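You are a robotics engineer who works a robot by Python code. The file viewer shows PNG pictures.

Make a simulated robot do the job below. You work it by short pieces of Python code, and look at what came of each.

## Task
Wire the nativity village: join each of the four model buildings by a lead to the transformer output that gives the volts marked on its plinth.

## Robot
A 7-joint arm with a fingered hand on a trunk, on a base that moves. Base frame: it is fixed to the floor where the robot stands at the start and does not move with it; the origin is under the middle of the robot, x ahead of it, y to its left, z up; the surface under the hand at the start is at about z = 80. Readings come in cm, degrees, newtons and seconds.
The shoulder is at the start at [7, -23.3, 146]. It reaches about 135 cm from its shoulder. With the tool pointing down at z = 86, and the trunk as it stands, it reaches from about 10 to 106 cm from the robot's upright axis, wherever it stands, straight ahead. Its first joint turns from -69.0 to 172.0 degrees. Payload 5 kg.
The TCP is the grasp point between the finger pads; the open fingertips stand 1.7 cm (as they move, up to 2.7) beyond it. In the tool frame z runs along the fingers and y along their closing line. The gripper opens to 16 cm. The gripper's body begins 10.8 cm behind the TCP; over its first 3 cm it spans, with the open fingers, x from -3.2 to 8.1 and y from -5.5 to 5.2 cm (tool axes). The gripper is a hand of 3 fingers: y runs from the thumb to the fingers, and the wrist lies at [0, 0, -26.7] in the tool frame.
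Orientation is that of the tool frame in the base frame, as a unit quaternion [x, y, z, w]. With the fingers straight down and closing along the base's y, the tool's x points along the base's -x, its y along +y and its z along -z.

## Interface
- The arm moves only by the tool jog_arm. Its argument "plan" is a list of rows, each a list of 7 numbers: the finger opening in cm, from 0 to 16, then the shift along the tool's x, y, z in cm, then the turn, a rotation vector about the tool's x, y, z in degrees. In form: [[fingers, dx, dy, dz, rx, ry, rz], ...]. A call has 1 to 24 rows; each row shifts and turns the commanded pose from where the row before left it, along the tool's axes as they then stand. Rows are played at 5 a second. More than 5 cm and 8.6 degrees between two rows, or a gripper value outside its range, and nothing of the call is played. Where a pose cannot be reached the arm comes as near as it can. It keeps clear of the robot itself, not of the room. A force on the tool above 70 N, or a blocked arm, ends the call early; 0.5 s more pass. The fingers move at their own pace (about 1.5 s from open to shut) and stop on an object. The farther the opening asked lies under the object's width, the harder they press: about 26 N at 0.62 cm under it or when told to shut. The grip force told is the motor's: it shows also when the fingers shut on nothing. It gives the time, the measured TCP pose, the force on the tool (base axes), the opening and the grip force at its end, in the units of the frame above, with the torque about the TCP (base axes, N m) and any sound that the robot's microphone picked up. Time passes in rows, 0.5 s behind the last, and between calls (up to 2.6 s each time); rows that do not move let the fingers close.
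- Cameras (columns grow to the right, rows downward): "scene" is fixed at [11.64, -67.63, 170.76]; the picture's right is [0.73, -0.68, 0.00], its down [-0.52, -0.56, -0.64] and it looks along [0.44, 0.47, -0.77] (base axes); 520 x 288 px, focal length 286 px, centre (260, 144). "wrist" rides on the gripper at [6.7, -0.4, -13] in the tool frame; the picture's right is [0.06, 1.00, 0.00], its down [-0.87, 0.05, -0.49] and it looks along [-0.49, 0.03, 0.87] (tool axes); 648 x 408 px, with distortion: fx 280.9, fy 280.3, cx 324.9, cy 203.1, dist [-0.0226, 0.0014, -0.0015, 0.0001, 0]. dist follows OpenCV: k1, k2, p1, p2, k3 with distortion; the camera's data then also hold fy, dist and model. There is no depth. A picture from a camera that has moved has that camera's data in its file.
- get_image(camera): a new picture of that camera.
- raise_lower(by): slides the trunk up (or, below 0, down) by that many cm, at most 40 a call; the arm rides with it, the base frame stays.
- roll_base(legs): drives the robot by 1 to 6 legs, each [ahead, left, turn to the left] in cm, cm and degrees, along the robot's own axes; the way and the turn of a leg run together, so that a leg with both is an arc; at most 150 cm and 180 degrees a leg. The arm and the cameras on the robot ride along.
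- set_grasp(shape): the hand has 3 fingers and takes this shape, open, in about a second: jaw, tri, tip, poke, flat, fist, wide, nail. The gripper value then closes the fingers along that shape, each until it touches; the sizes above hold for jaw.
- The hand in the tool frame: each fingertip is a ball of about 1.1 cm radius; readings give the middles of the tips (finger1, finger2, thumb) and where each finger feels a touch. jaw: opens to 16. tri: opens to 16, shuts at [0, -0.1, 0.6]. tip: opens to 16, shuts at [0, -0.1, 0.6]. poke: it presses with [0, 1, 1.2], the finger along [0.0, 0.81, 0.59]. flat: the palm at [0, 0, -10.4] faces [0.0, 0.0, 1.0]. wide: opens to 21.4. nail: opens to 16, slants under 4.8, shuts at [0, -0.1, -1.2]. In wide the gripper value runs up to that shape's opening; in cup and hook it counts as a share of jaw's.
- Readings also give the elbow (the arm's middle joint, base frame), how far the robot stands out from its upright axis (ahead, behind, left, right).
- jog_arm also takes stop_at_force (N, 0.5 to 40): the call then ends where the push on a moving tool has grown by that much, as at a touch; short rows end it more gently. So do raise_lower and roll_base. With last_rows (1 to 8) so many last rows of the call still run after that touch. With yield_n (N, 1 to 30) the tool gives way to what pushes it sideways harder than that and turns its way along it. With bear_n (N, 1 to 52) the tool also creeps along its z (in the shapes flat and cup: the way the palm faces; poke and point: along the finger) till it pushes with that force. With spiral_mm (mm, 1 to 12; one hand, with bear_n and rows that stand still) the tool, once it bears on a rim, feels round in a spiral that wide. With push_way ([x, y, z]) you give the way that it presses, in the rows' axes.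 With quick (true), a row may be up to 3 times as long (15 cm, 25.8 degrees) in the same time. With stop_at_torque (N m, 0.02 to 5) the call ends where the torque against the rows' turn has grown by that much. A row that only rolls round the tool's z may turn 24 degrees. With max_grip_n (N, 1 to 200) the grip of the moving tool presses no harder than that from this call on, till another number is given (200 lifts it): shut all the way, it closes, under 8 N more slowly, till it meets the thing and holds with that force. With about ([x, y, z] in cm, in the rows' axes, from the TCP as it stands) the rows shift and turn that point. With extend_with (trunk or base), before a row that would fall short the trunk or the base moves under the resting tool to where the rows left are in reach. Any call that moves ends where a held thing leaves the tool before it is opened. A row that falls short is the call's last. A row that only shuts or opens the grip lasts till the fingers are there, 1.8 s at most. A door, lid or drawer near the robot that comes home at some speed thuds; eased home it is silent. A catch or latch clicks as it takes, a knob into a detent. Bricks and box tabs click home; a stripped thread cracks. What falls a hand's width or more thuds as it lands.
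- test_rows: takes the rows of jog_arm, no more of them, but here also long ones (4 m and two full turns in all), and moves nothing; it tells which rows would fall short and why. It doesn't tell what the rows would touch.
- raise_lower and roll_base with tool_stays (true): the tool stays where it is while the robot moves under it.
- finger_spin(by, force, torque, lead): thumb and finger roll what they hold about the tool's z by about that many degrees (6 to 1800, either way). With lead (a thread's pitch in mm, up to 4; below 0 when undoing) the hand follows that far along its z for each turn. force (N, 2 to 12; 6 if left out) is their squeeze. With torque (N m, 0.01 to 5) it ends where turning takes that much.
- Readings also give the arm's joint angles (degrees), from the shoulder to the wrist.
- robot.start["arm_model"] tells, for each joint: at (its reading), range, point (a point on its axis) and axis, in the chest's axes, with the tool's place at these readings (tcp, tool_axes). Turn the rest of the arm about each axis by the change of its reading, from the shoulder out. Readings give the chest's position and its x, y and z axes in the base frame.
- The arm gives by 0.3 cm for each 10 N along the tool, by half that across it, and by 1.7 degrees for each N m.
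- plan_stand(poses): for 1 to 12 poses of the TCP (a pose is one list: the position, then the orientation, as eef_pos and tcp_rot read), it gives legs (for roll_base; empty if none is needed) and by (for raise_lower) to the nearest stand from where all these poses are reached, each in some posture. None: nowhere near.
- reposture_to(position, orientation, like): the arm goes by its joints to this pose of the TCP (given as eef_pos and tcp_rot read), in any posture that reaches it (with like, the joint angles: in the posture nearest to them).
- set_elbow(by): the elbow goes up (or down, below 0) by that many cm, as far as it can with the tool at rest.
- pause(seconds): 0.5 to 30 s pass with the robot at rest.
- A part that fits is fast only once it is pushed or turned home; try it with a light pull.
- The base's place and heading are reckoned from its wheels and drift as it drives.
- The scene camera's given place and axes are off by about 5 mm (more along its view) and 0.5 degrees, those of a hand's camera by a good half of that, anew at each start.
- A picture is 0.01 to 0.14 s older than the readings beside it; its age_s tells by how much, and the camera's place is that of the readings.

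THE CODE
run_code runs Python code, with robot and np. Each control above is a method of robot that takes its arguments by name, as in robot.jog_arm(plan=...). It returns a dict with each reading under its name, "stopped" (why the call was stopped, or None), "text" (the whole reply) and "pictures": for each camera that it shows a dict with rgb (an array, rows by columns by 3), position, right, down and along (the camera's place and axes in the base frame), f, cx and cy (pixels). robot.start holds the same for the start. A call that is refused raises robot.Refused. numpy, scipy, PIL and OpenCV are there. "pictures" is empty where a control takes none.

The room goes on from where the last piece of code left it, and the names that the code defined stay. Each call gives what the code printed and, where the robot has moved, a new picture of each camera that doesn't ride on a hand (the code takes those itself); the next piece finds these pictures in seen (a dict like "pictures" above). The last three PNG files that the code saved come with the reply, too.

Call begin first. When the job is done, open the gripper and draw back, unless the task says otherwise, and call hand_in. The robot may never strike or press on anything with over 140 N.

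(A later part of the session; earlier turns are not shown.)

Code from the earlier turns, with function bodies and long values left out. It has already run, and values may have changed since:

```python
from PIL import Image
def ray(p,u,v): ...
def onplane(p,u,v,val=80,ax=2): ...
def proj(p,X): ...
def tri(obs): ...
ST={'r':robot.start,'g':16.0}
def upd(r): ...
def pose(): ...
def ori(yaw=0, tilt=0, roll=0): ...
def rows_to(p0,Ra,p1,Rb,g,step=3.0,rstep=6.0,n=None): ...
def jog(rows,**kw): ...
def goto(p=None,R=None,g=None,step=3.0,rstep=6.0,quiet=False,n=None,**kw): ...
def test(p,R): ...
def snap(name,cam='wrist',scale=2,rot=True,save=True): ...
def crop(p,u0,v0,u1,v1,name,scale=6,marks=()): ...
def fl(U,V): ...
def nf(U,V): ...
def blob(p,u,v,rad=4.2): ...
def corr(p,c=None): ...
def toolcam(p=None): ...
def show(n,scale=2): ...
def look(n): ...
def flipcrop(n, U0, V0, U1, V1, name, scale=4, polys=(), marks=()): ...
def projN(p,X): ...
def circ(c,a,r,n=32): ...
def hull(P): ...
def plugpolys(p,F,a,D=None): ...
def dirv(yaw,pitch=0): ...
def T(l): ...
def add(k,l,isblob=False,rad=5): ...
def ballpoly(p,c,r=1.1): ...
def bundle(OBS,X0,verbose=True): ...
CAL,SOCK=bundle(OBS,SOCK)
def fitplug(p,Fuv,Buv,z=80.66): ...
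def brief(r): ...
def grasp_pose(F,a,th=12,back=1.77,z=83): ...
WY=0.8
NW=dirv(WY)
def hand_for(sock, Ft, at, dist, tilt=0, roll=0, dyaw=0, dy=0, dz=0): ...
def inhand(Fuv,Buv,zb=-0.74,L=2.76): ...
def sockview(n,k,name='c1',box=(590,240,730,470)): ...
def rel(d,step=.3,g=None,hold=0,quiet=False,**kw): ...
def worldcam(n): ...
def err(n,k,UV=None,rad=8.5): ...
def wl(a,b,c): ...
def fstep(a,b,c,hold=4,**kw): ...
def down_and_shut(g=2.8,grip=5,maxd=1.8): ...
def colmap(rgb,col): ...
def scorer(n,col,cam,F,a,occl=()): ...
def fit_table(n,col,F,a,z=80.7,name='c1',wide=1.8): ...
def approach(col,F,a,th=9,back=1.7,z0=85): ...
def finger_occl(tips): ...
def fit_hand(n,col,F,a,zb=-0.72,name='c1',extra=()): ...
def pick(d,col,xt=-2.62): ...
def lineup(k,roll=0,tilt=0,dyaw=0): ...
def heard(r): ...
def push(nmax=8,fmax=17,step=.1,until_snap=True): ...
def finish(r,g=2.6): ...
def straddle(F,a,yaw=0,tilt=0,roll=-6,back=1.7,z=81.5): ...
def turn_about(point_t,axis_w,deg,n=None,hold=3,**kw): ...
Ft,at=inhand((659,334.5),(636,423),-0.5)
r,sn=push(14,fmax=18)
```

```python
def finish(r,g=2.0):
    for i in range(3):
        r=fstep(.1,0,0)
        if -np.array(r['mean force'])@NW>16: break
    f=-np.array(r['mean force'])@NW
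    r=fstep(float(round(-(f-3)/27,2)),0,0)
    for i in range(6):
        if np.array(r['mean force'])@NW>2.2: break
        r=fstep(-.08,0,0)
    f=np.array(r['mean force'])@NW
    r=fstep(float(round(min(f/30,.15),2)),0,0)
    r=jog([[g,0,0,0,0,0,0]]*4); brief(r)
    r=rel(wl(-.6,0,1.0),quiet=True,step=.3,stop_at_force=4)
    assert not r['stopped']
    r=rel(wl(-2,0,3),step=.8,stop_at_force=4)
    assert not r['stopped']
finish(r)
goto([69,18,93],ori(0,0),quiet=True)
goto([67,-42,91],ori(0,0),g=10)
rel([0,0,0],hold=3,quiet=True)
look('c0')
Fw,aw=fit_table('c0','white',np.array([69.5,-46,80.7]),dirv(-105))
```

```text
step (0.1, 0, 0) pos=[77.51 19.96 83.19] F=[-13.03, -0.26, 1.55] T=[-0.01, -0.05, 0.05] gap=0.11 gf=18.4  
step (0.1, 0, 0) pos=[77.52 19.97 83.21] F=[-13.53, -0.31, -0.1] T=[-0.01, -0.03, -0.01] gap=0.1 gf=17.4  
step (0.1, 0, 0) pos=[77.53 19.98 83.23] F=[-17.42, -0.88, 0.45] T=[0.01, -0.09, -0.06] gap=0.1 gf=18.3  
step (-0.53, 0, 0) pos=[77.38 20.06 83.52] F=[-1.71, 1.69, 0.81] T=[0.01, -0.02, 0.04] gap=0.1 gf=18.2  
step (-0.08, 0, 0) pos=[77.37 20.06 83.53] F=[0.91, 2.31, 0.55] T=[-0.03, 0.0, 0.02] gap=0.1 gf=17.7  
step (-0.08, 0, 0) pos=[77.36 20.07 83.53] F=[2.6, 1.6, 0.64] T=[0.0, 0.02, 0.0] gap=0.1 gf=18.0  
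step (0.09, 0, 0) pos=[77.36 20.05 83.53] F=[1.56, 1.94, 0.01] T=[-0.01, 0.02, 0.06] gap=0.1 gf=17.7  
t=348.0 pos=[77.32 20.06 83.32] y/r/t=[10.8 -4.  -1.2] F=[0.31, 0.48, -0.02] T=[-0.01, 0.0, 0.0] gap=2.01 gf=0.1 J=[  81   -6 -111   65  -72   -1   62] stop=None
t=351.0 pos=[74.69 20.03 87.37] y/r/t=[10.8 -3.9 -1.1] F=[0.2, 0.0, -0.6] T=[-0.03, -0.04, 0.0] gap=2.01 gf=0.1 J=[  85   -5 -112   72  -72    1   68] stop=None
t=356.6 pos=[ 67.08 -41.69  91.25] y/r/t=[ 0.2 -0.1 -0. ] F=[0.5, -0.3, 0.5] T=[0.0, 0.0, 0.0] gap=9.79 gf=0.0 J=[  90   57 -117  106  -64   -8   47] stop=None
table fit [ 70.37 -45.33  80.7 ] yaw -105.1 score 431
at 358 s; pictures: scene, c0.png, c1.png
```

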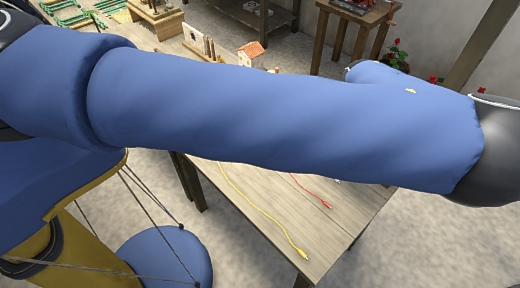

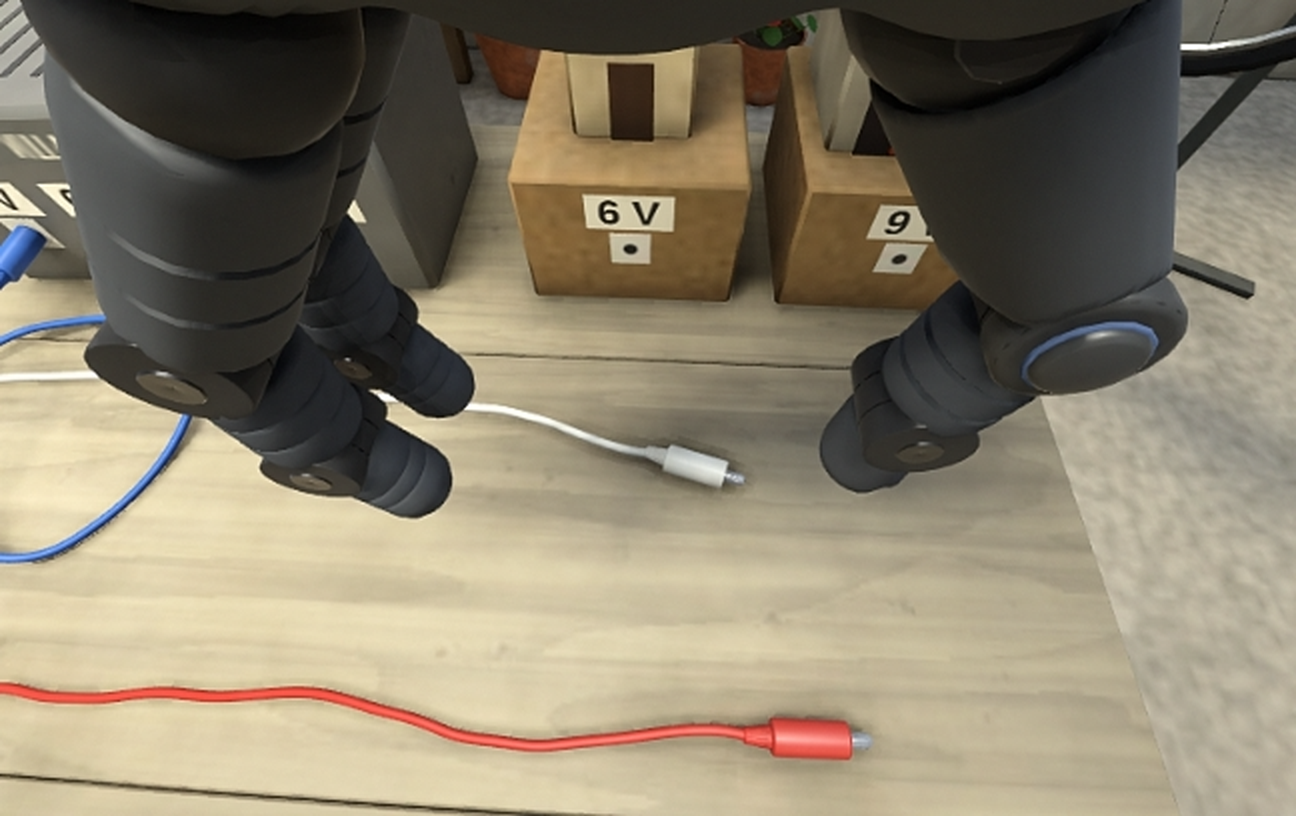

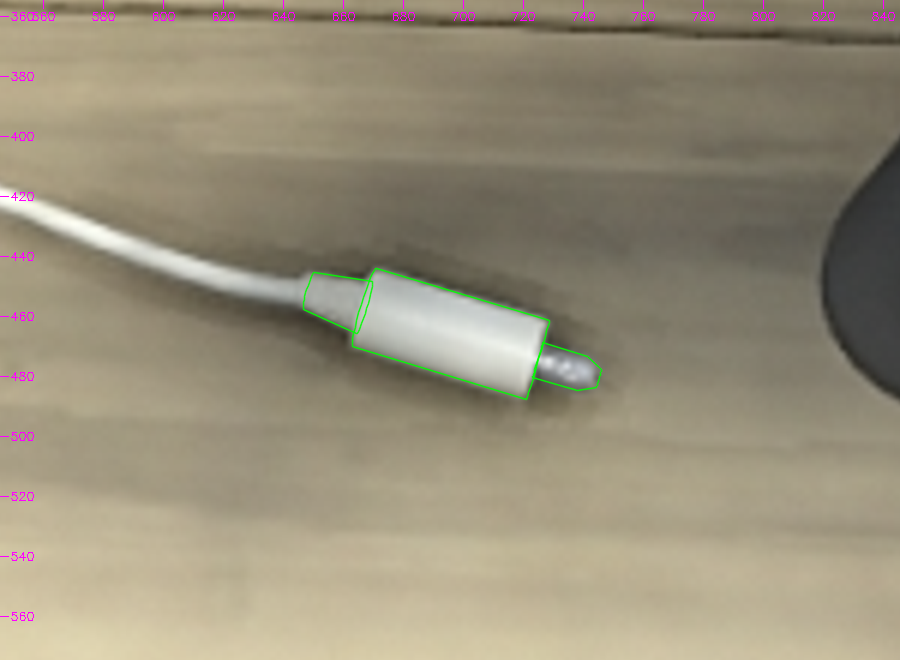

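```python
r=jog([[2.8,0,0,0,0,0,0]]*2)
goto([68.5,-42.5,88],ori(-90,0),quiet=True)
F,a,d=approach('white',Fw,aw,back=1.85)
```

```text
table fit [ 70.57 -45.29  80.7 ] yaw -105.0 score 849
table fit [ 70.47 -45.3   80.7 ] yaw -104.8 score 1091
left to go [-0.02 -0.11]
t=366.4 pos=[ 71.04 -42.65  82.07] y/r/t=[-96.    0.1   0.1] F=[0.03, 0.22, -0.24] T=[0.01, 0.02, 0.0] gap=2.64 gf=0.0 J=[  77   54 -107   94  -63  -10  135] stop=None
at 366 s; pictures: scene, c0.png, c1.png
```

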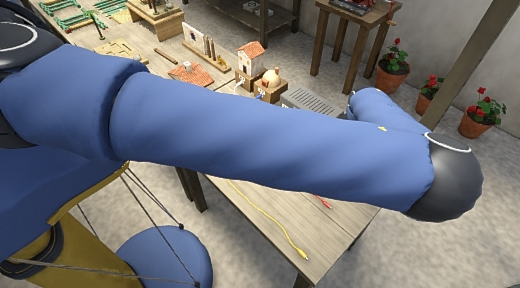

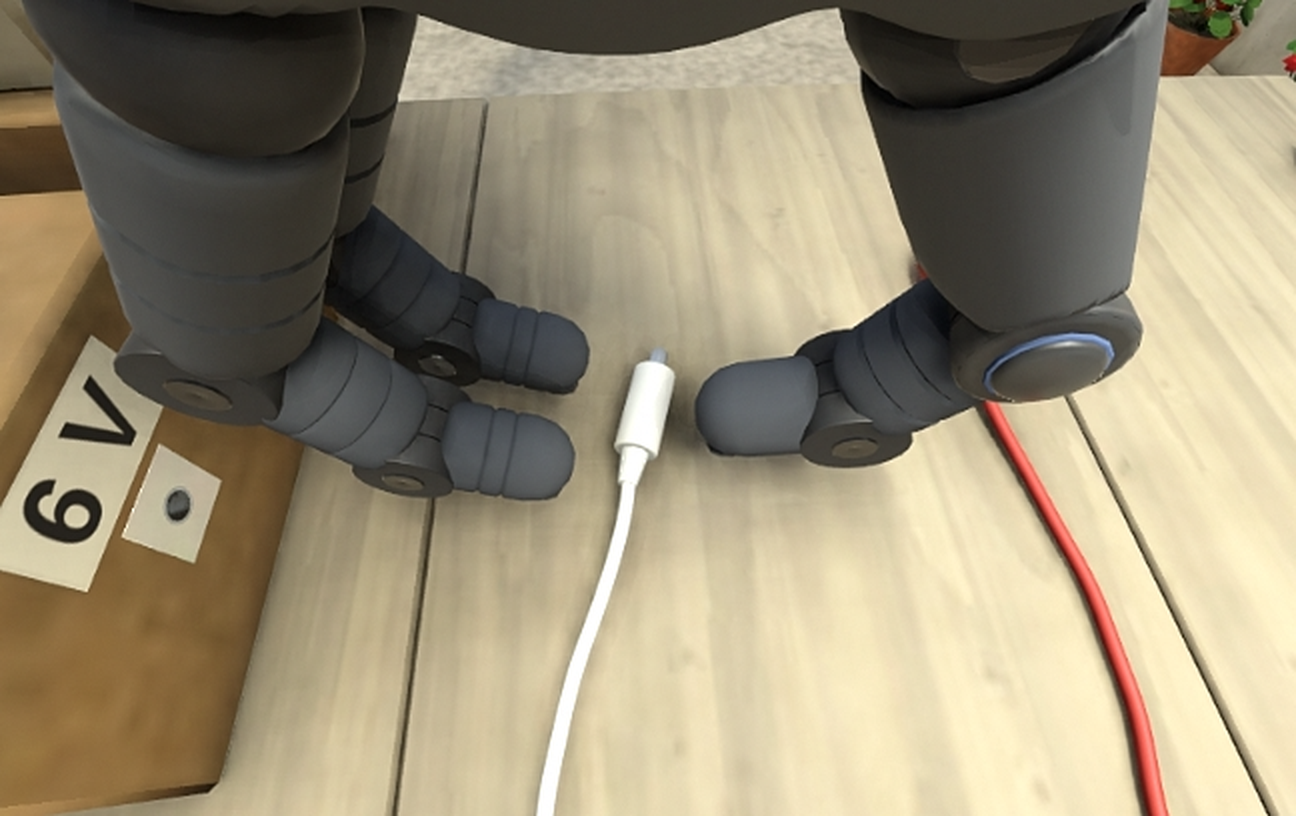

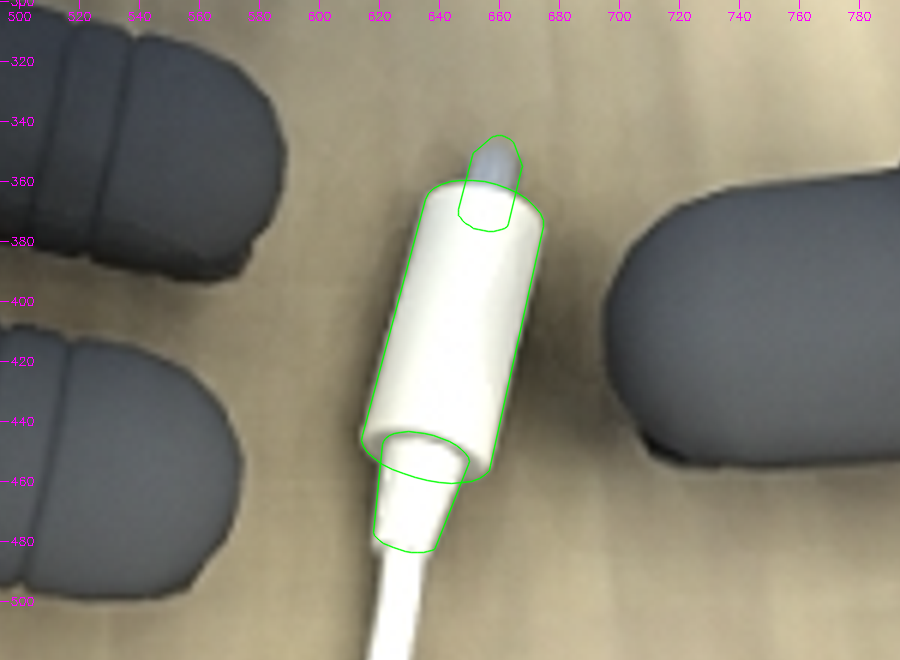

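```python
Ft,at=pick(d,'white',xt=-2.66)
```

```text
t=369.6 pos=[ 70.94 -42.92  79.92] y/r/t=[-96.    0.1   0.1] F=[-0.1, 0.3, 0.4] T=[0.01, -0.01, 0.02] gap=2.66 gf=0.0 J=[  76   54 -107   93  -62  -10  134] stop=stopped in row 10: the force on the tool changed by as much as was asked; the commanded pose now lies on the row's line, as far along as the tool got
hand fit F [-2.39 -0.29 -0.81] theta 9.1 nose down -1.1 score 1395
offset 0.27 0.01 z 79.92
t=371.9 pos=[ 70.96 -42.67  79.91] y/r/t=[-96.    0.1   0.1] F=[0.0, 0.0, -0.5] T=[0.01, 0.01, 0.01] gap=2.66 gf=0.1 J=[  76   54 -107   93  -62  -10  134] stop=stopped in row 5: the force on the tool changed by as much as was asked; the commanded pose now lies on the row's line, as far along as the tool got
hand fit F [-2.7  -0.32 -0.83] theta 9.1 nose down -1.4 score 1370
offset -0.04 -0.02 z 79.91
t=372.6 pos=[ 70.95 -42.64  79.87] y/r/t=[-96.    0.1   0.1] F=[-0.49, -0.42, 2.03] T=[0.0, -0.01, 0.01] gap=2.66 gf=0.0 J=[  76   54 -107   93  -62  -10  134] stop=None
   extra {'touch': [[1.59, 1.84, -0.04], [-1.33, 1.89, -0.21], [-0.07, -2.51, -0.08]]}
t=374.7 pos=[ 70.97 -42.62  79.86] y/r/t=[-96.    0.1   0.1] F=[0.41, 0.2, 2.83] T=[0.02, -0.01, 0.0] gap=0.43 gf=4.8 J=[  76   54 -107   93  -62  -10  134] stop=None
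   extra {'touch': [[1.19, 0.54, -0.61], [-1.52, 0.59, -0.8], [-0.15, -0.81, -0.86]]}
t=377.1 pos=[ 71.07 -42.67  80.65] y/r/t=[-96.    0.1   0.1] F=[0.1, 0.35, -0.12] T=[-0.01, 0.01, 0.01] gap=0.24 gf=12.1 J=[  76   54 -106   94  -63  -10  135] stop=None
   extra {'touch': [[0.93, 0.26, -0.9], [-1.44, 0.38, -1.01], [-0.15, -0.65, -1.05]]}
hand fit F [-2.9  -0.37 -0.62] theta 5.9 nose down 3.0 score 936
at 377 s; pictures: scene, c0.png, c1.png
```

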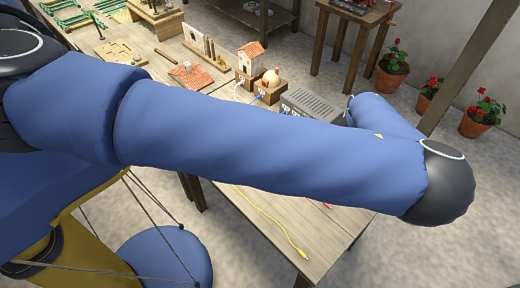

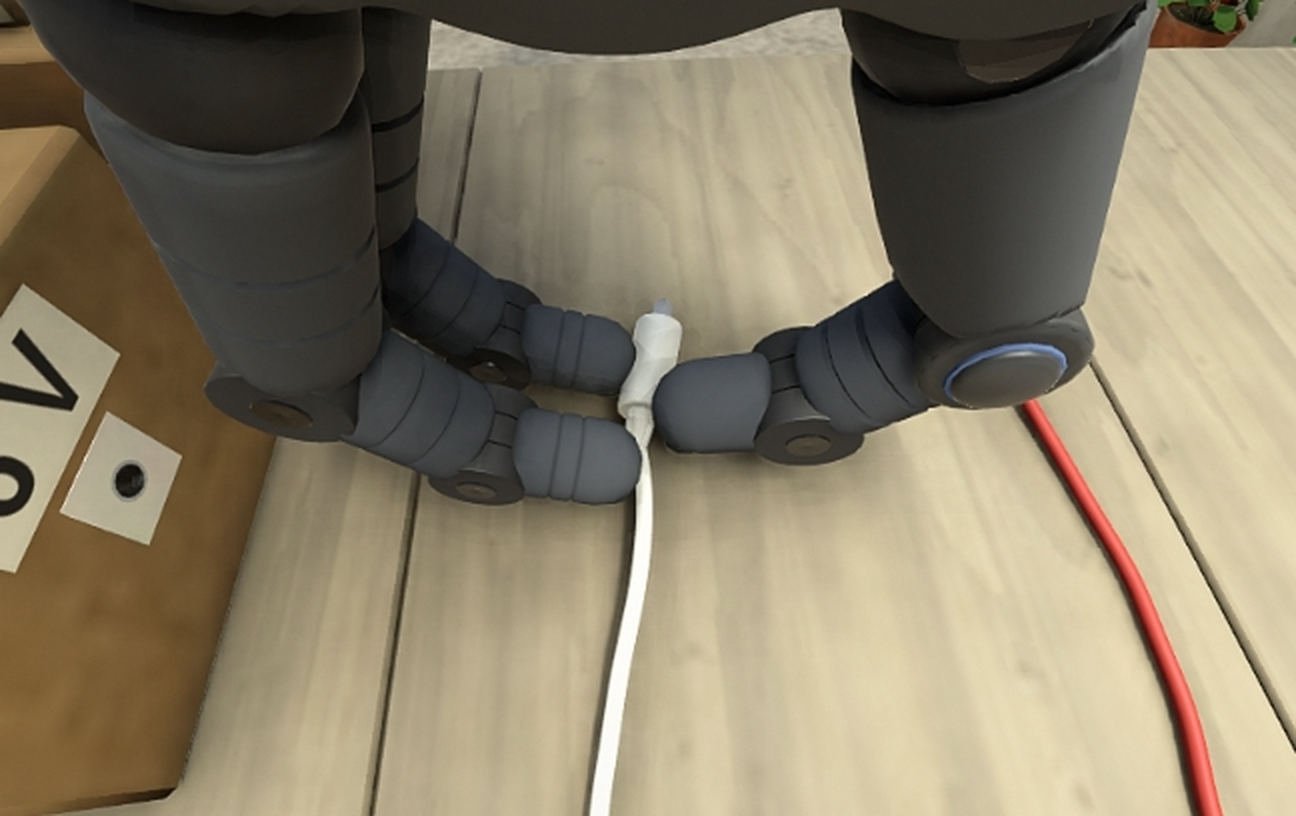

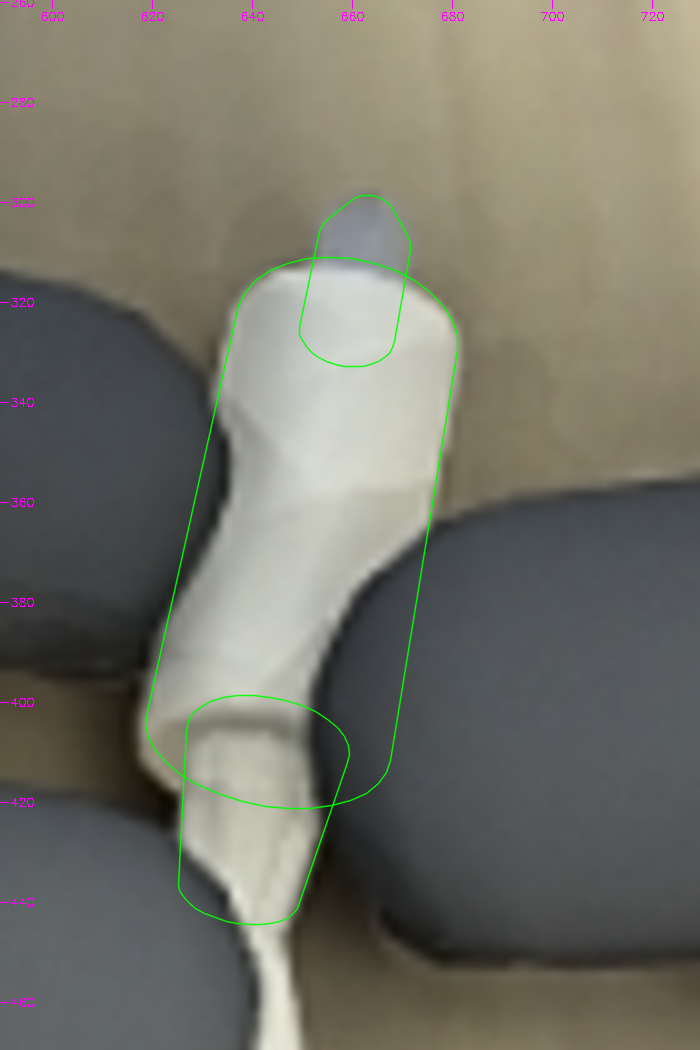

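```python
Ft,at=inhand((658,326),(642,411.5),-0.76)
p0,Rc=pose()
goto(p0+[-1,0,3.5],Rc,g=0,step=.8,quiet=True)
goto([63,-37,84.5],ori(-45,0),step=1,rstep=4,quiet=True)
goto([66,-27,84.5],ori(0,0),step=1,rstep=4,quiet=True)
p1,R1=hand_for(SOCK['T12'],Ft,at,4.5,tilt=0)
goto(p1+[0,0,.5],R1,step=1,rstep=4)
r=jog([[0,0,0,0,0,0,0]]*6,max_grip_n=18); brief(r)
look('c0')
sockview('c0','T12',box=(590,260,730,470));
```

```text
inhand F [-2.8  -0.35 -0.77] theta 5.9 nose down -0.1
t=386.6 pos=[ 72.62 -25.33  83.51] y/r/t=[7.1 0.1 0. ] F=[0.0, 0.1, -0.3] T=[0.09, -0.01, -0.02] gap=0.23 gf=12.3 J=[  84   40 -114   98  -63   -9   50] stop=None
   extra {'touch': [[0.89, 0.32, -0.93], [-1.36, 0.37, -0.91], [-0.16, -0.66, -1.02]]}
t=387.8 pos=[ 72.65 -25.29  83.53] y/r/t=[7.1 0.2 0.1] F=[-0.17, -0.16, -0.35] T=[0.01, 0.01, -0.03] gap=0.05 gf=18.0 J=[  84   40 -113   98  -63   -9   50] stop=None
   extra {'touch': [[0.93, 0.39, -0.79], [-1.31, 0.34, -1.08], [-0.12, -0.62, -1.11]]}
at 388 s; pictures: scene, c0.png, c1.png
```

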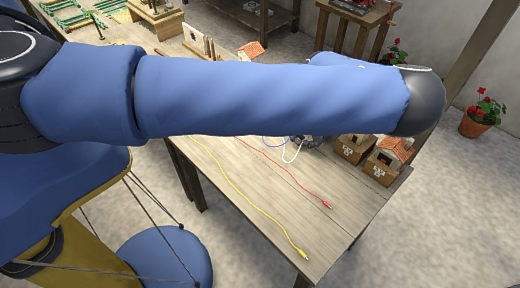

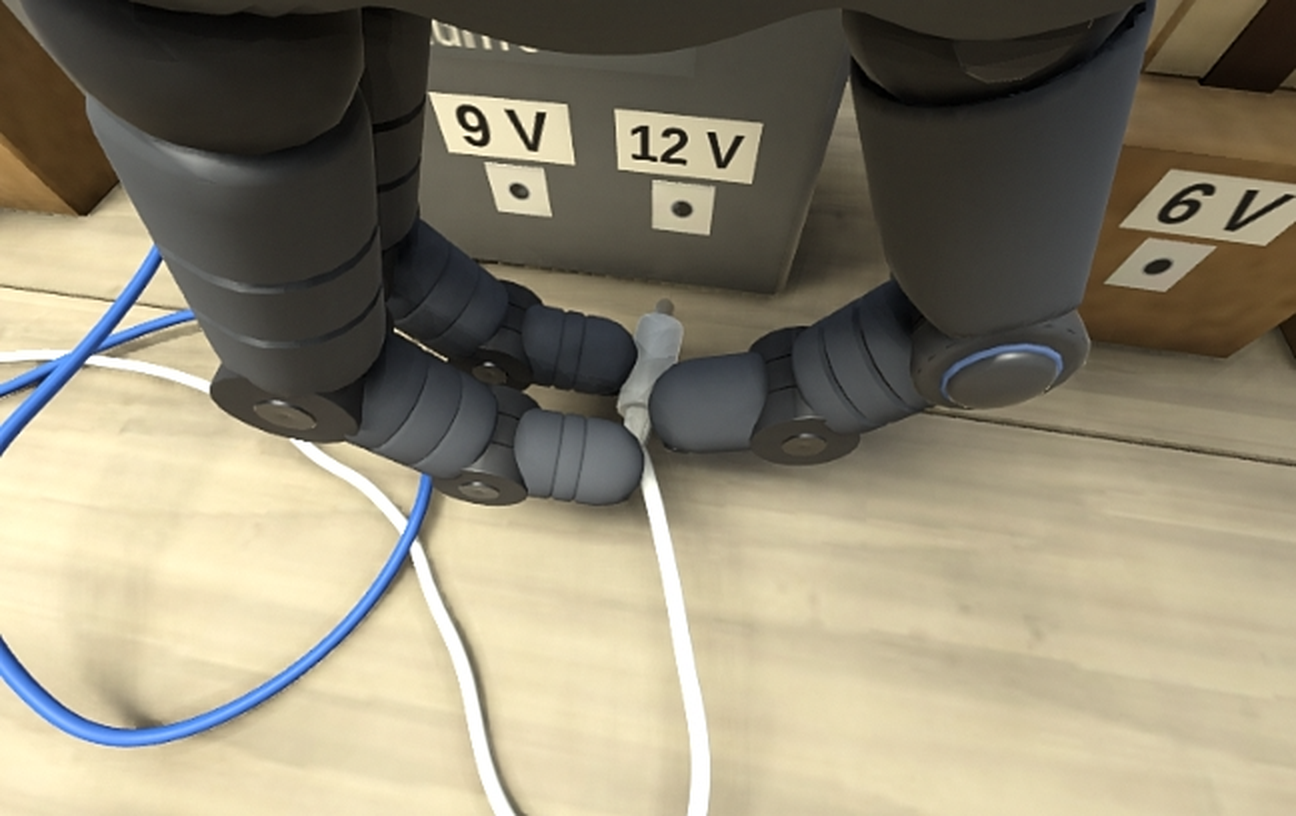

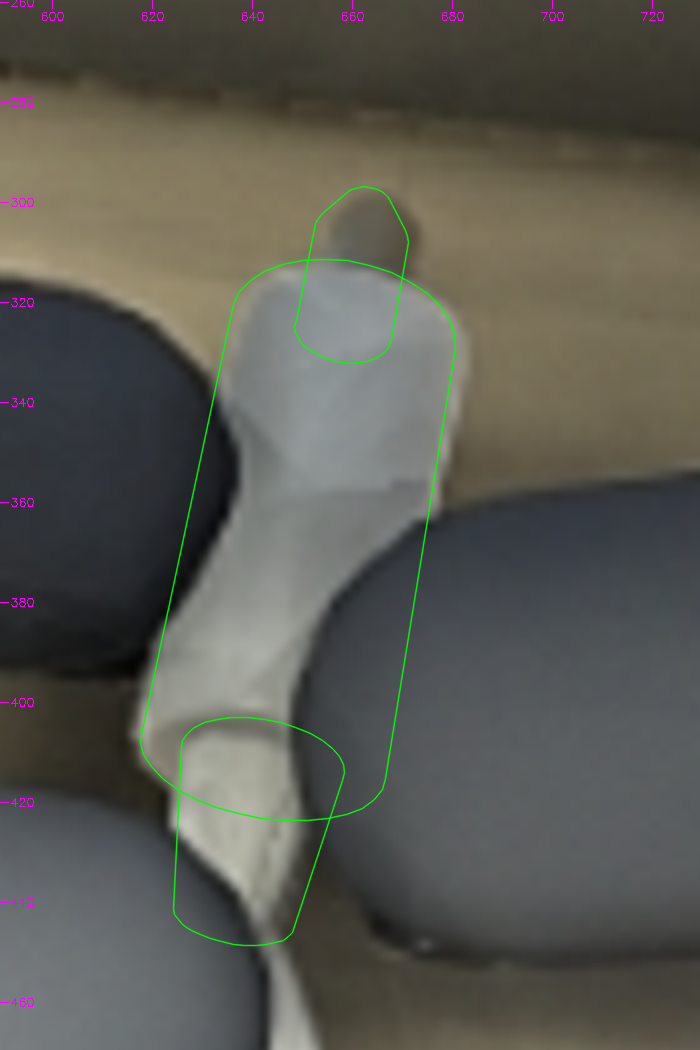

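```python
Ft,at=inhand((659.5,326.5),(640,412),-0.76)
e,ez=lineup('T12',roll=0,tilt=0)
```

```text
inhand F [-2.77 -0.39 -0.78] theta 7.8 nose down -0.5
t=390.0 pos=[ 75.95 -25.31  83.02] y/r/t=[ 8.7 -0.1 -0.7] F=[-0.6, -0.3, -0.8] T=[-0.01, 0.0, 0.03] gap=0.05 gf=17.9 J=[  83   38 -113   92  -64   -6   46] stop=None
   extra {'touch': [[0.95, 0.25, -0.74], [-1.39, 0.44, -0.9], [-0.04, -0.65, -0.98]]}
hole px 668.7 268.7 hole [ 80.86 -25.12  83.82] tip->hole (in,left,up) [1.19 0.11 0.02] axis [1.0, 0.015, -0.001]
ez by pose 0.03
t=391.9 pos=[ 76.43 -25.07  83.04] y/r/t=[ 8.7 -0.1 -0.6] F=[-0.15, 0.02, -0.41] T=[0.01, -0.02, 0.0] gap=0.05 gf=17.8 J=[  83   37 -113   91  -64   -6   45] stop=None
   extra {'touch': [[0.89, 0.29, -0.85], [-1.46, 0.37, -0.88], [-0.06, -0.63, -1.0]]}
hole px 671.9 285.0 hole [ 80.86 -25.09  83.71] tip->hole (in,left,up) [ 0.68 -0.07 -0.08] axis [1.0, 0.015, -0.001]
ez by pose 0.03
at 392 s; pictures: scene, c0.png, c1.png
```

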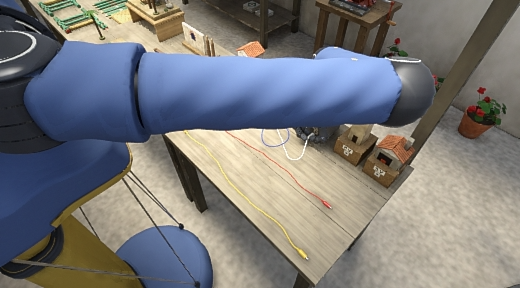

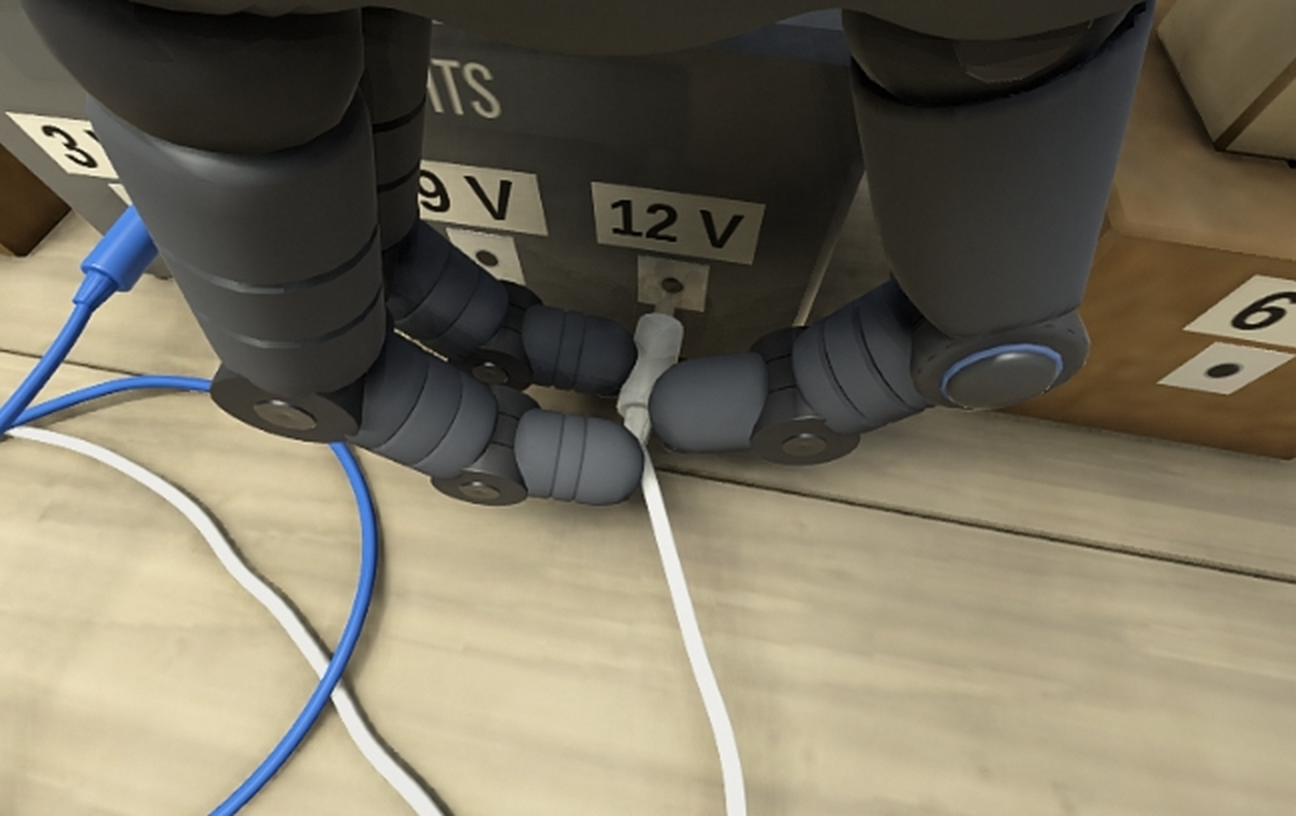

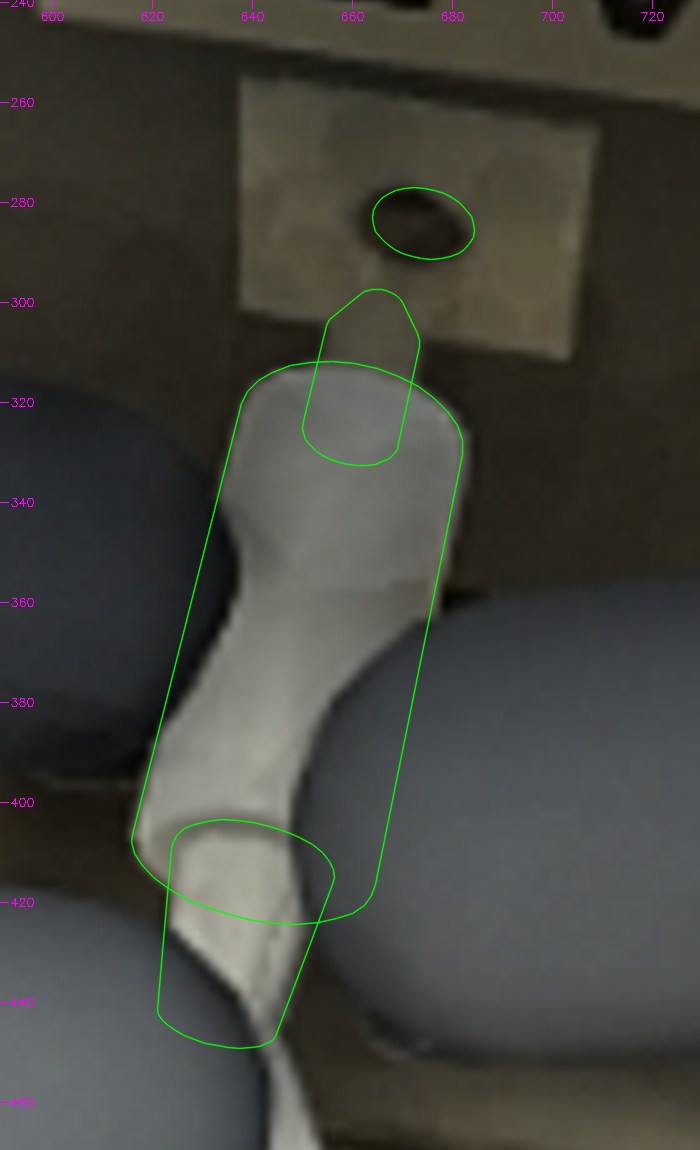

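```python
rel(wl(.45,-.07,0.02),hold=2)
r,sn=push(8,fmax=5)
snap('c0',save=False); a1=sockview('c0','T12',None)
r,sn=push(14,fmax=17); print(sn)
look('c0'); a2=sockview('c0','T12',None)
Image.fromarray(np.hstack([a1,a2])).save('c1.png')
```

```text
t=392.8 pos=[ 76.95 -25.24  83.27] y/r/t=[ 8.7 -0.1 -0.6] F=[0.11, 0.37, -0.47] T=[0.03, -0.01, 0.03] gap=0.04 gf=17.7 J=[  83   37 -113   91  -64   -6   45] stop=None
   extra {'touch': [[0.9, 0.36, -0.8], [-1.39, 0.39, -0.87], [-0.12, -0.68, -0.92]]}
step (0.1, 0.0, 0.0) pos=[ 77.1  -25.29  83.16] F=[-0.93, -0.17, 0.4] T=[0.0, -0.03, -0.02] gap=0.04 gf=17.5  
step (0.1, 0.0, 0.0) pos=[ 77.1  -25.31  83.19] F=[-1.11, 0.05, -0.04] T=[0.03, 0.0, 0.01] gap=0.02 gf=17.8  
step (0.1, 0.0, 0.0) pos=[ 77.15 -25.19  83.22] F=[-2.87, 0.05, 0.17] T=[-0.02, -0.05, 0.0] gap=0.02 gf=18.4  
step (0.1, 0.0, 0.0) pos=[ 77.3  -25.24  83.24] F=[-3.8, 0.34, 0.26] T=[0.01, -0.01, 0.02] gap=0.02 gf=18.2  
step (0.1, 0.0, 0.0) pos=[ 77.33 -25.26  83.25] F=[-4.75, 0.24, -0.16] T=[0.01, -0.02, 0.04] gap=0.01 gf=17.9  
step (0.1, 0.0, 0.0) pos=[ 77.38 -25.18  83.17] F=[-5.79, -0.64, -0.02] T=[0.01, -0.04, 0.0] gap=0.01 gf=18.2  
step (0.1, 0.0, 0.0) pos=[ 77.41 -25.15  83.16] F=[-6.55, -1.15, 0.43] T=[0.01, -0.02, -0.02] gap=0.01 gf=17.9  
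step (0.1, -0.037, 0.0) pos=[ 77.45 -25.26  83.27] F=[-8.95, -0.17, 0.65] T=[0.01, -0.17, -0.01] gap=0.04 gf=18.0  
step (0.1, 0.0, 0.026) pos=[ 77.46 -25.27  83.27] F=[-9.6, 0.01, 0.85] T=[0.04, -0.08, -0.04] gap=0.04 gf=18.0  
step (0.1, 0.0, 0.034) pos=[ 77.5  -25.31  83.28] F=[-10.77, 0.69, 1.05] T=[0.0, -0.12, 0.0] gap=0.04 gf=18.2  
step (0.1, 0.029, 0.042) pos=[ 77.57 -25.21  83.24] F=[-11.82, -0.05, 0.13] T=[0.02, -0.09, -0.01] gap=0.03 gf=17.9  
step (0.1, 0.0, 0.0) pos=[ 77.89 -25.23  83.21] F=[-9.54, -0.26, 1.09] T=[-0.01, -0.09, 0.01] gap=0.03 gf=18.0  ['heard: snap']
True
at 407 s; pictures: scene, c0.png, c1.png
```

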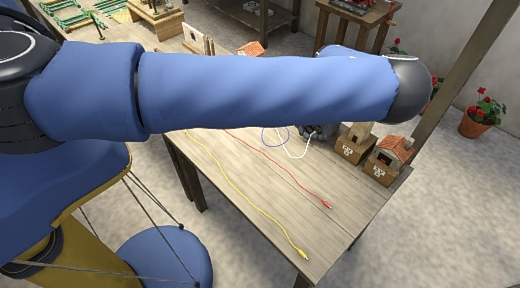

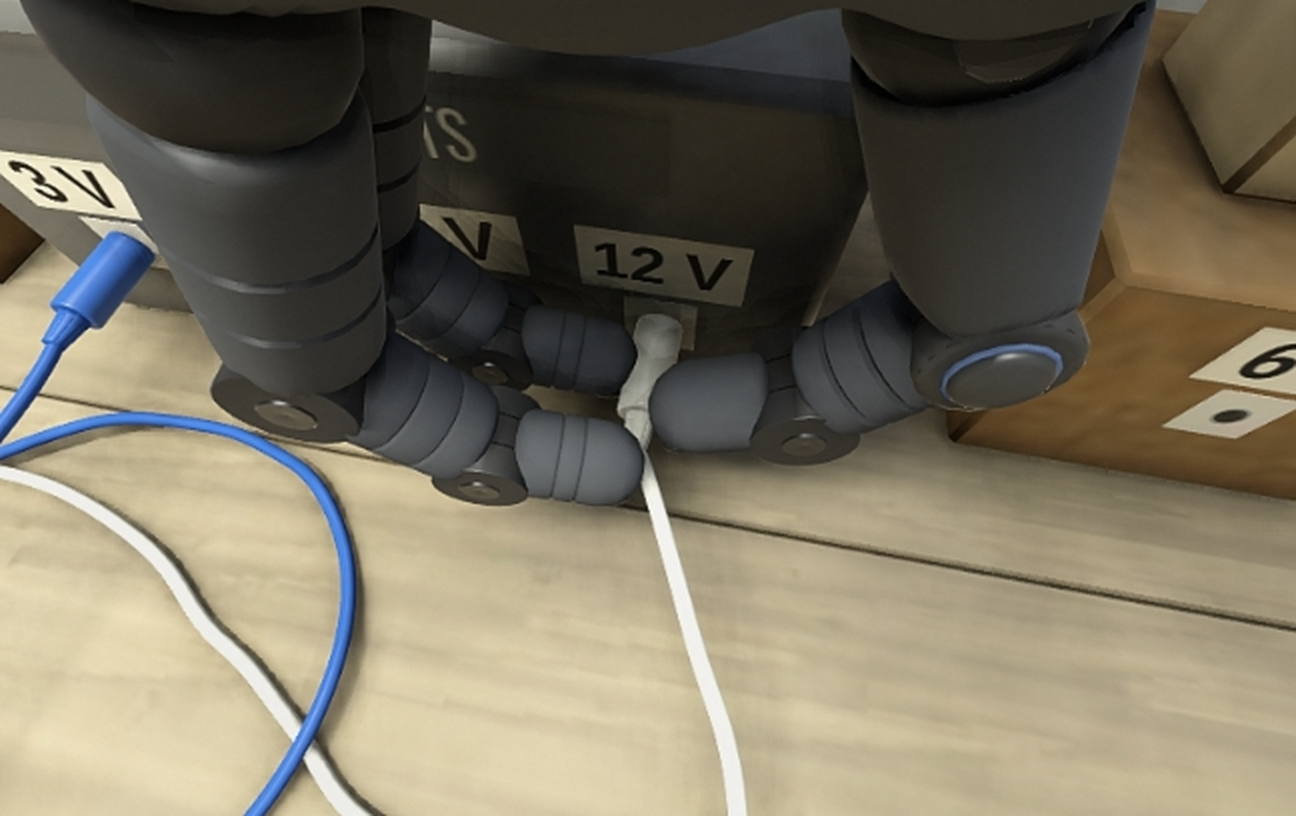

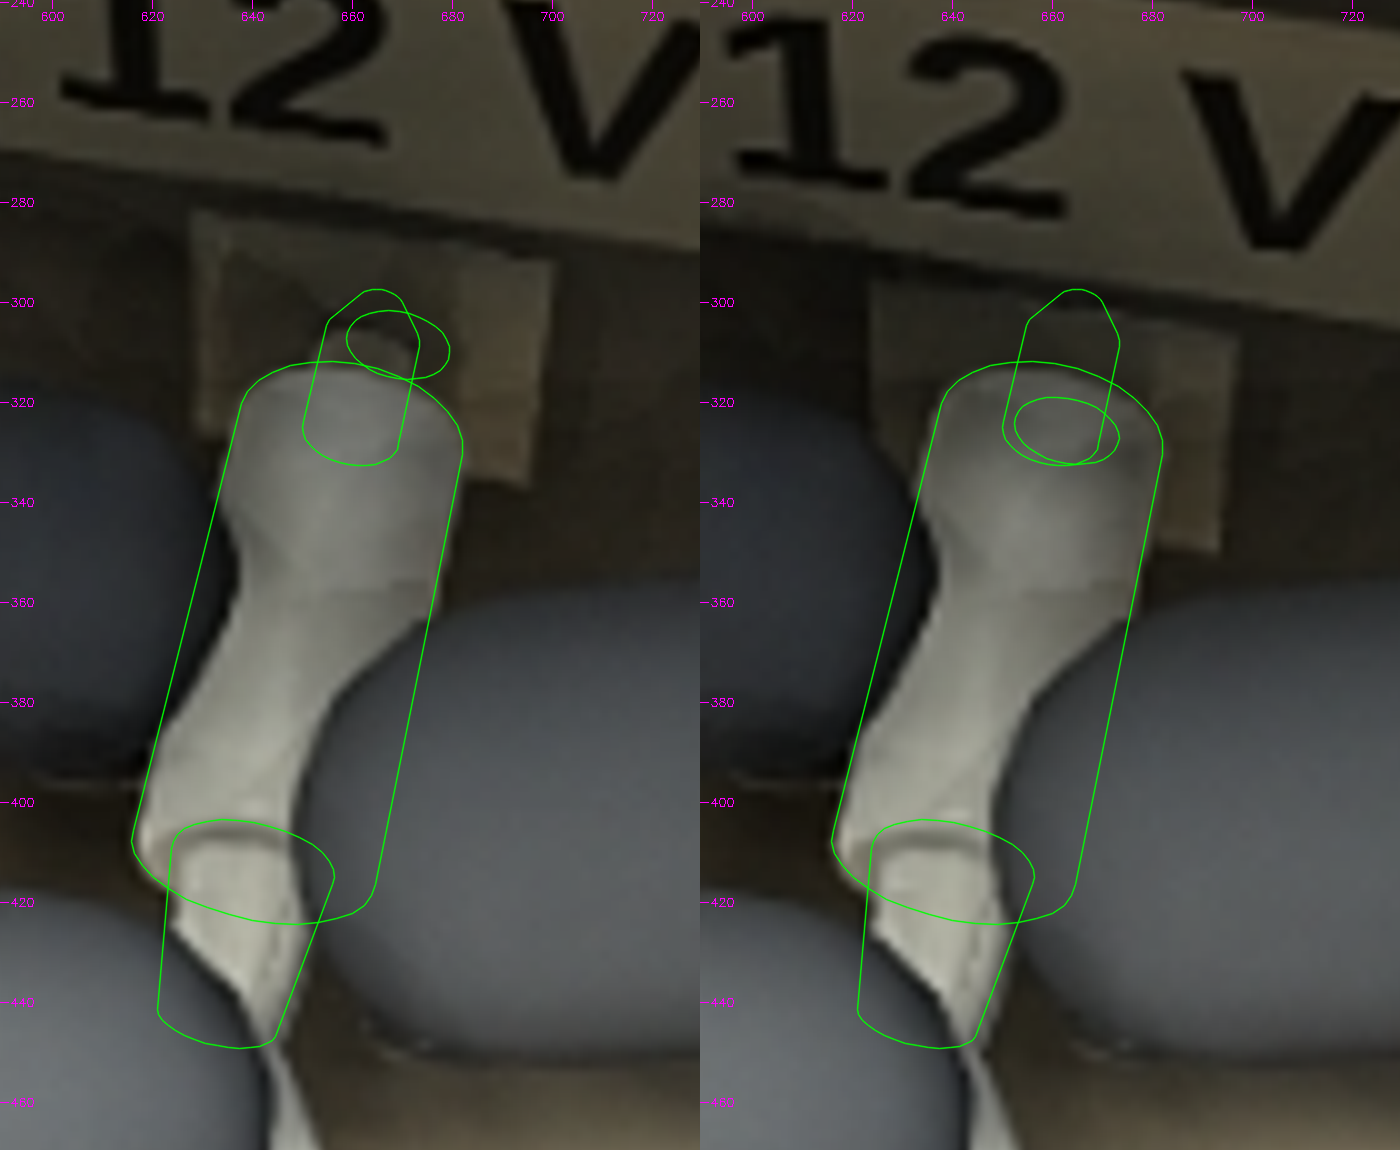

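```python
finish(r,g=1.4)
goto([68,-28,93],ori(0,0),quiet=True)
goto([58,-40,95],ori(0,0),g=12)
rel([0,0,0],hold=3,quiet=True)
look('c0')
Fr,ar=fit_table('c0','red',np.array([59.7,-49.8,80.7]),dirv(-90))
```

```text
step (0.1, 0, 0) pos=[ 77.9  -25.23  83.22] F=[-9.28, -0.39, 0.96] T=[0.04, -0.07, 0.0] gap=0.03 gf=18.6  
step (0.1, 0, 0) pos=[ 77.97 -25.16  83.2 ] F=[-12.47, 0.17, 1.28] T=[0.0, -0.08, -0.01] gap=0.03 gf=18.0  
step (0.1, 0, 0) pos=[ 77.95 -25.2   83.18] F=[-13.4, 0.32, 0.41] T=[-0.02, -0.07, -0.01] gap=0.03 gf=17.8  
step (-0.38, 0, 0) pos=[ 77.93 -25.17  83.19] F=[-5.45, 0.16, -0.34] T=[-0.02, -0.01, -0.01] gap=0.0 gf=17.6  
step (-0.08, 0, 0) pos=[ 77.91 -25.2   83.2 ] F=[-2.5, 1.22, -0.33] T=[-0.03, -0.02, 0.04] gap=0.0 gf=17.7  
step (-0.08, 0, 0) pos=[ 77.91 -25.2   83.21] F=[-1.55, 1.08, -0.89] T=[-0.03, 0.03, 0.01] gap=0.0 gf=17.9  
step (-0.08, 0, 0) pos=[ 77.92 -25.27  83.35] F=[2.18, 0.44, -0.65] T=[-0.02, 0.05, -0.01] gap=0.0 gf=18.2  
step (-0.08, 0, 0) pos=[ 77.92 -25.27  83.36] F=[3.14, 0.78, -1.35] T=[0.0, 0.06, 0.04] gap=0.0 gf=17.8  
step (0.11, 0, 0) pos=[ 77.92 -25.31  83.38] F=[1.91, 1.64, -1.24] T=[-0.04, 0.02, 0.08] gap=0.0 gf=18.2  
t=419.1 pos=[ 77.85 -25.4   83.27] y/r/t=[ 8.7 -0.1 -0.6] F=[0.62, 0.38, -0.17] T=[-0.01, -0.01, 0.01] gap=1.46 gf=0.0 J=[  84   37 -113   90  -64   -5   44] stop=None
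t=422.1 pos=[ 75.12 -25.34  87.25] y/r/t=[ 8.7 -0.1 -0.6] F=[-0.2, -0.4, 0.9] T=[0.0, 0.01, -0.03] gap=1.46 gf=0.0 J=[  86   39 -112   96  -67   -6   48] stop=None
t=425.0 pos=[ 57.88 -39.8   95.14] y/r/t=[-0.2  0.2 -0.3] F=[-0.4, 0.2, -0.3] T=[0.01, 0.0, 0.0] gap=11.94 gf=0.0 J=[  89   64 -110  120  -72  -11   55] stop=None
table fit [ 59.96 -49.61  80.7 ] yaw -89.3 score 409
at 426 s; pictures: scene, c0.png, c1.png
```

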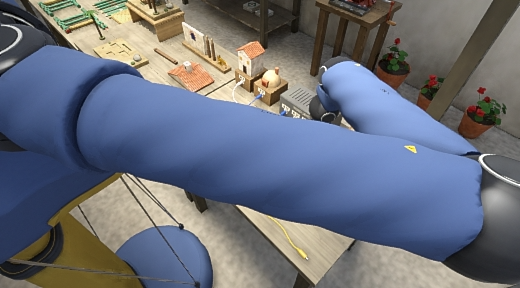

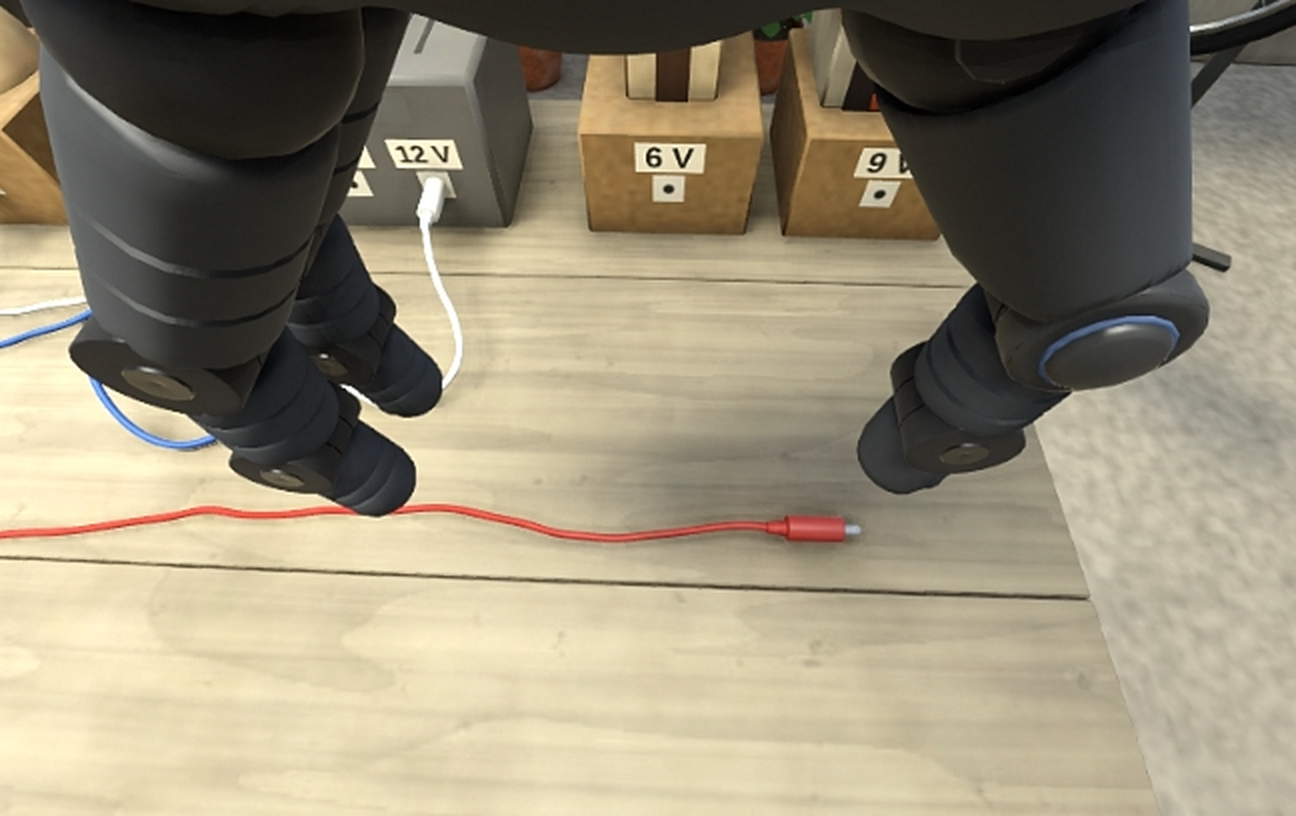

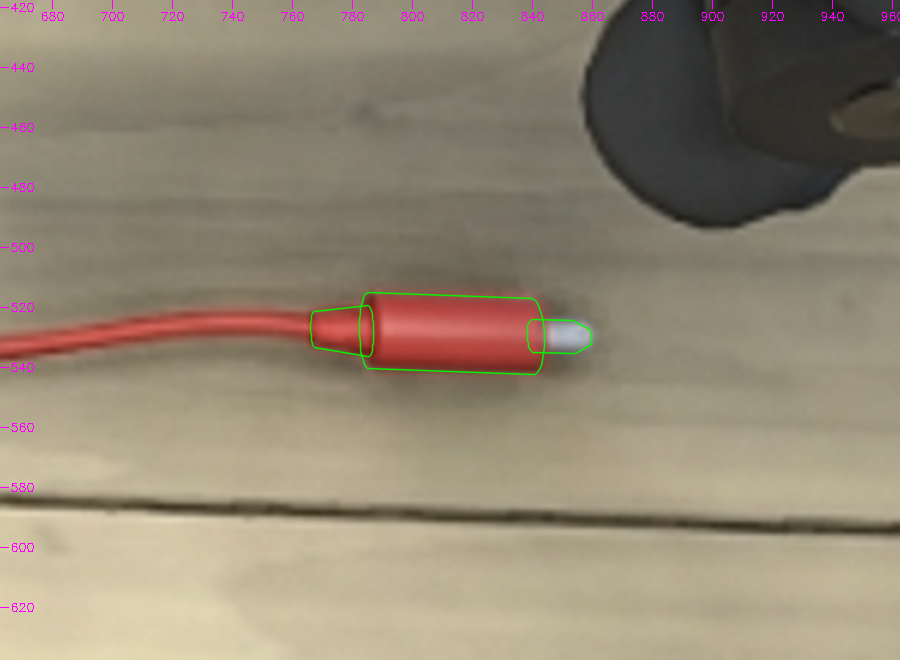

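```python
r=jog([[2.8,0,0,0,0,0,0]]*2)
F,a,d=approach('red',Fr,ar,back=1.95)
assert np.linalg.norm(d[:2])<.5
Ft,at=pick(d,'red',xt=-2.68)
```

```text
table fit [ 59.98 -49.7   80.7 ] yaw -89.5 score 877
table fit [ 60.07 -49.62  80.7 ] yaw -89.6 score 1104
left to go [-0.03 -0.12]
t=433.2 pos=[ 59.96 -46.81  82.13] y/r/t=[-80.5  -0.1  -0.2] F=[0.28, 0.61, -0.01] T=[0.03, 0.01, 0.0] gap=2.86 gf=0.1 J=[  76   65 -107  107  -63  -14  120] stop=None
t=436.4 pos=[ 59.92 -47.1   79.73] y/r/t=[-80.5  -0.1  -0.2] F=[-0.5, -0.5, 1.0] T=[-0.01, -0.02, 0.0] gap=2.85 gf=0.2 J=[  74   65 -107  105  -61  -15  118] stop=stopped in row 10: the force on the tool changed by as much as was asked; the commanded pose now lies on the row's line, as far along as the tool got
hand fit F [-2.44 -0.3  -0.9 ] theta 9.3 nose down -2.8 score 1426
offset 0.23 -0.0 z 79.73
t=438.4 pos=[ 59.87 -46.76  79.9 ] y/r/t=[-80.5  -0.1  -0.2] F=[-0.6, 0.1, 0.4] T=[0.02, 0.03, -0.01] gap=2.88 gf=0.1 J=[  73   64 -107  106  -61  -15  119] stop=stopped in row 4: the force on the tool changed by as much as was asked; the commanded pose now lies on the row's line, as far along as the tool got
hand fit F [-2.76 -0.31 -0.9 ] theta 9.4 nose down -2.9 score 1388
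offset -0.09 -0.0 z 79.9
t=439.6 pos=[ 59.88 -46.76  79.86] y/r/t=[-80.5  -0.1  -0.2] F=[-0.32, -0.18, 2.2] T=[-0.03, -0.01, 0.0] gap=2.83 gf=0.1 J=[  73   64 -107  105  -61  -15  119] stop=None
   extra {'touch': [[1.17, 1.8, -0.22], [-1.74, 1.89, -0.05], [0.01, -2.54, -0.13]]}
t=441.6 pos=[ 59.87 -46.75  79.85] y/r/t=[-80.5  -0.1  -0.2] F=[0.31, 0.32, 2.67] T=[0.01, 0.01, 0.02] gap=0.39 gf=5.5 J=[  73   64 -107  105  -61  -15  119] stop=None
   extra {'touch': [[1.52, 0.7, -0.18], [-1.67, 0.79, -0.79], [-0.36, -0.91, -0.91]]}
t=443.9 pos=[ 59.84 -46.91  80.68] y/r/t=[-80.5  -0.1  -0.2] F=[-0.04, 0.01, 0.33] T=[-0.01, -0.05, 0.01] gap=0.25 gf=5.4 J=[  74   65 -106  106  -62  -15  119] stop=None
   extra {'touch': [None, [-1.66, 0.57, -0.91], [-0.34, -0.78, -0.99]]}
hand fit F [-2.67  0.06 -1.  ] theta -4.1 nose down -5.0 score 1029
at 444 s; pictures: scene, c0.png, c1.png
```

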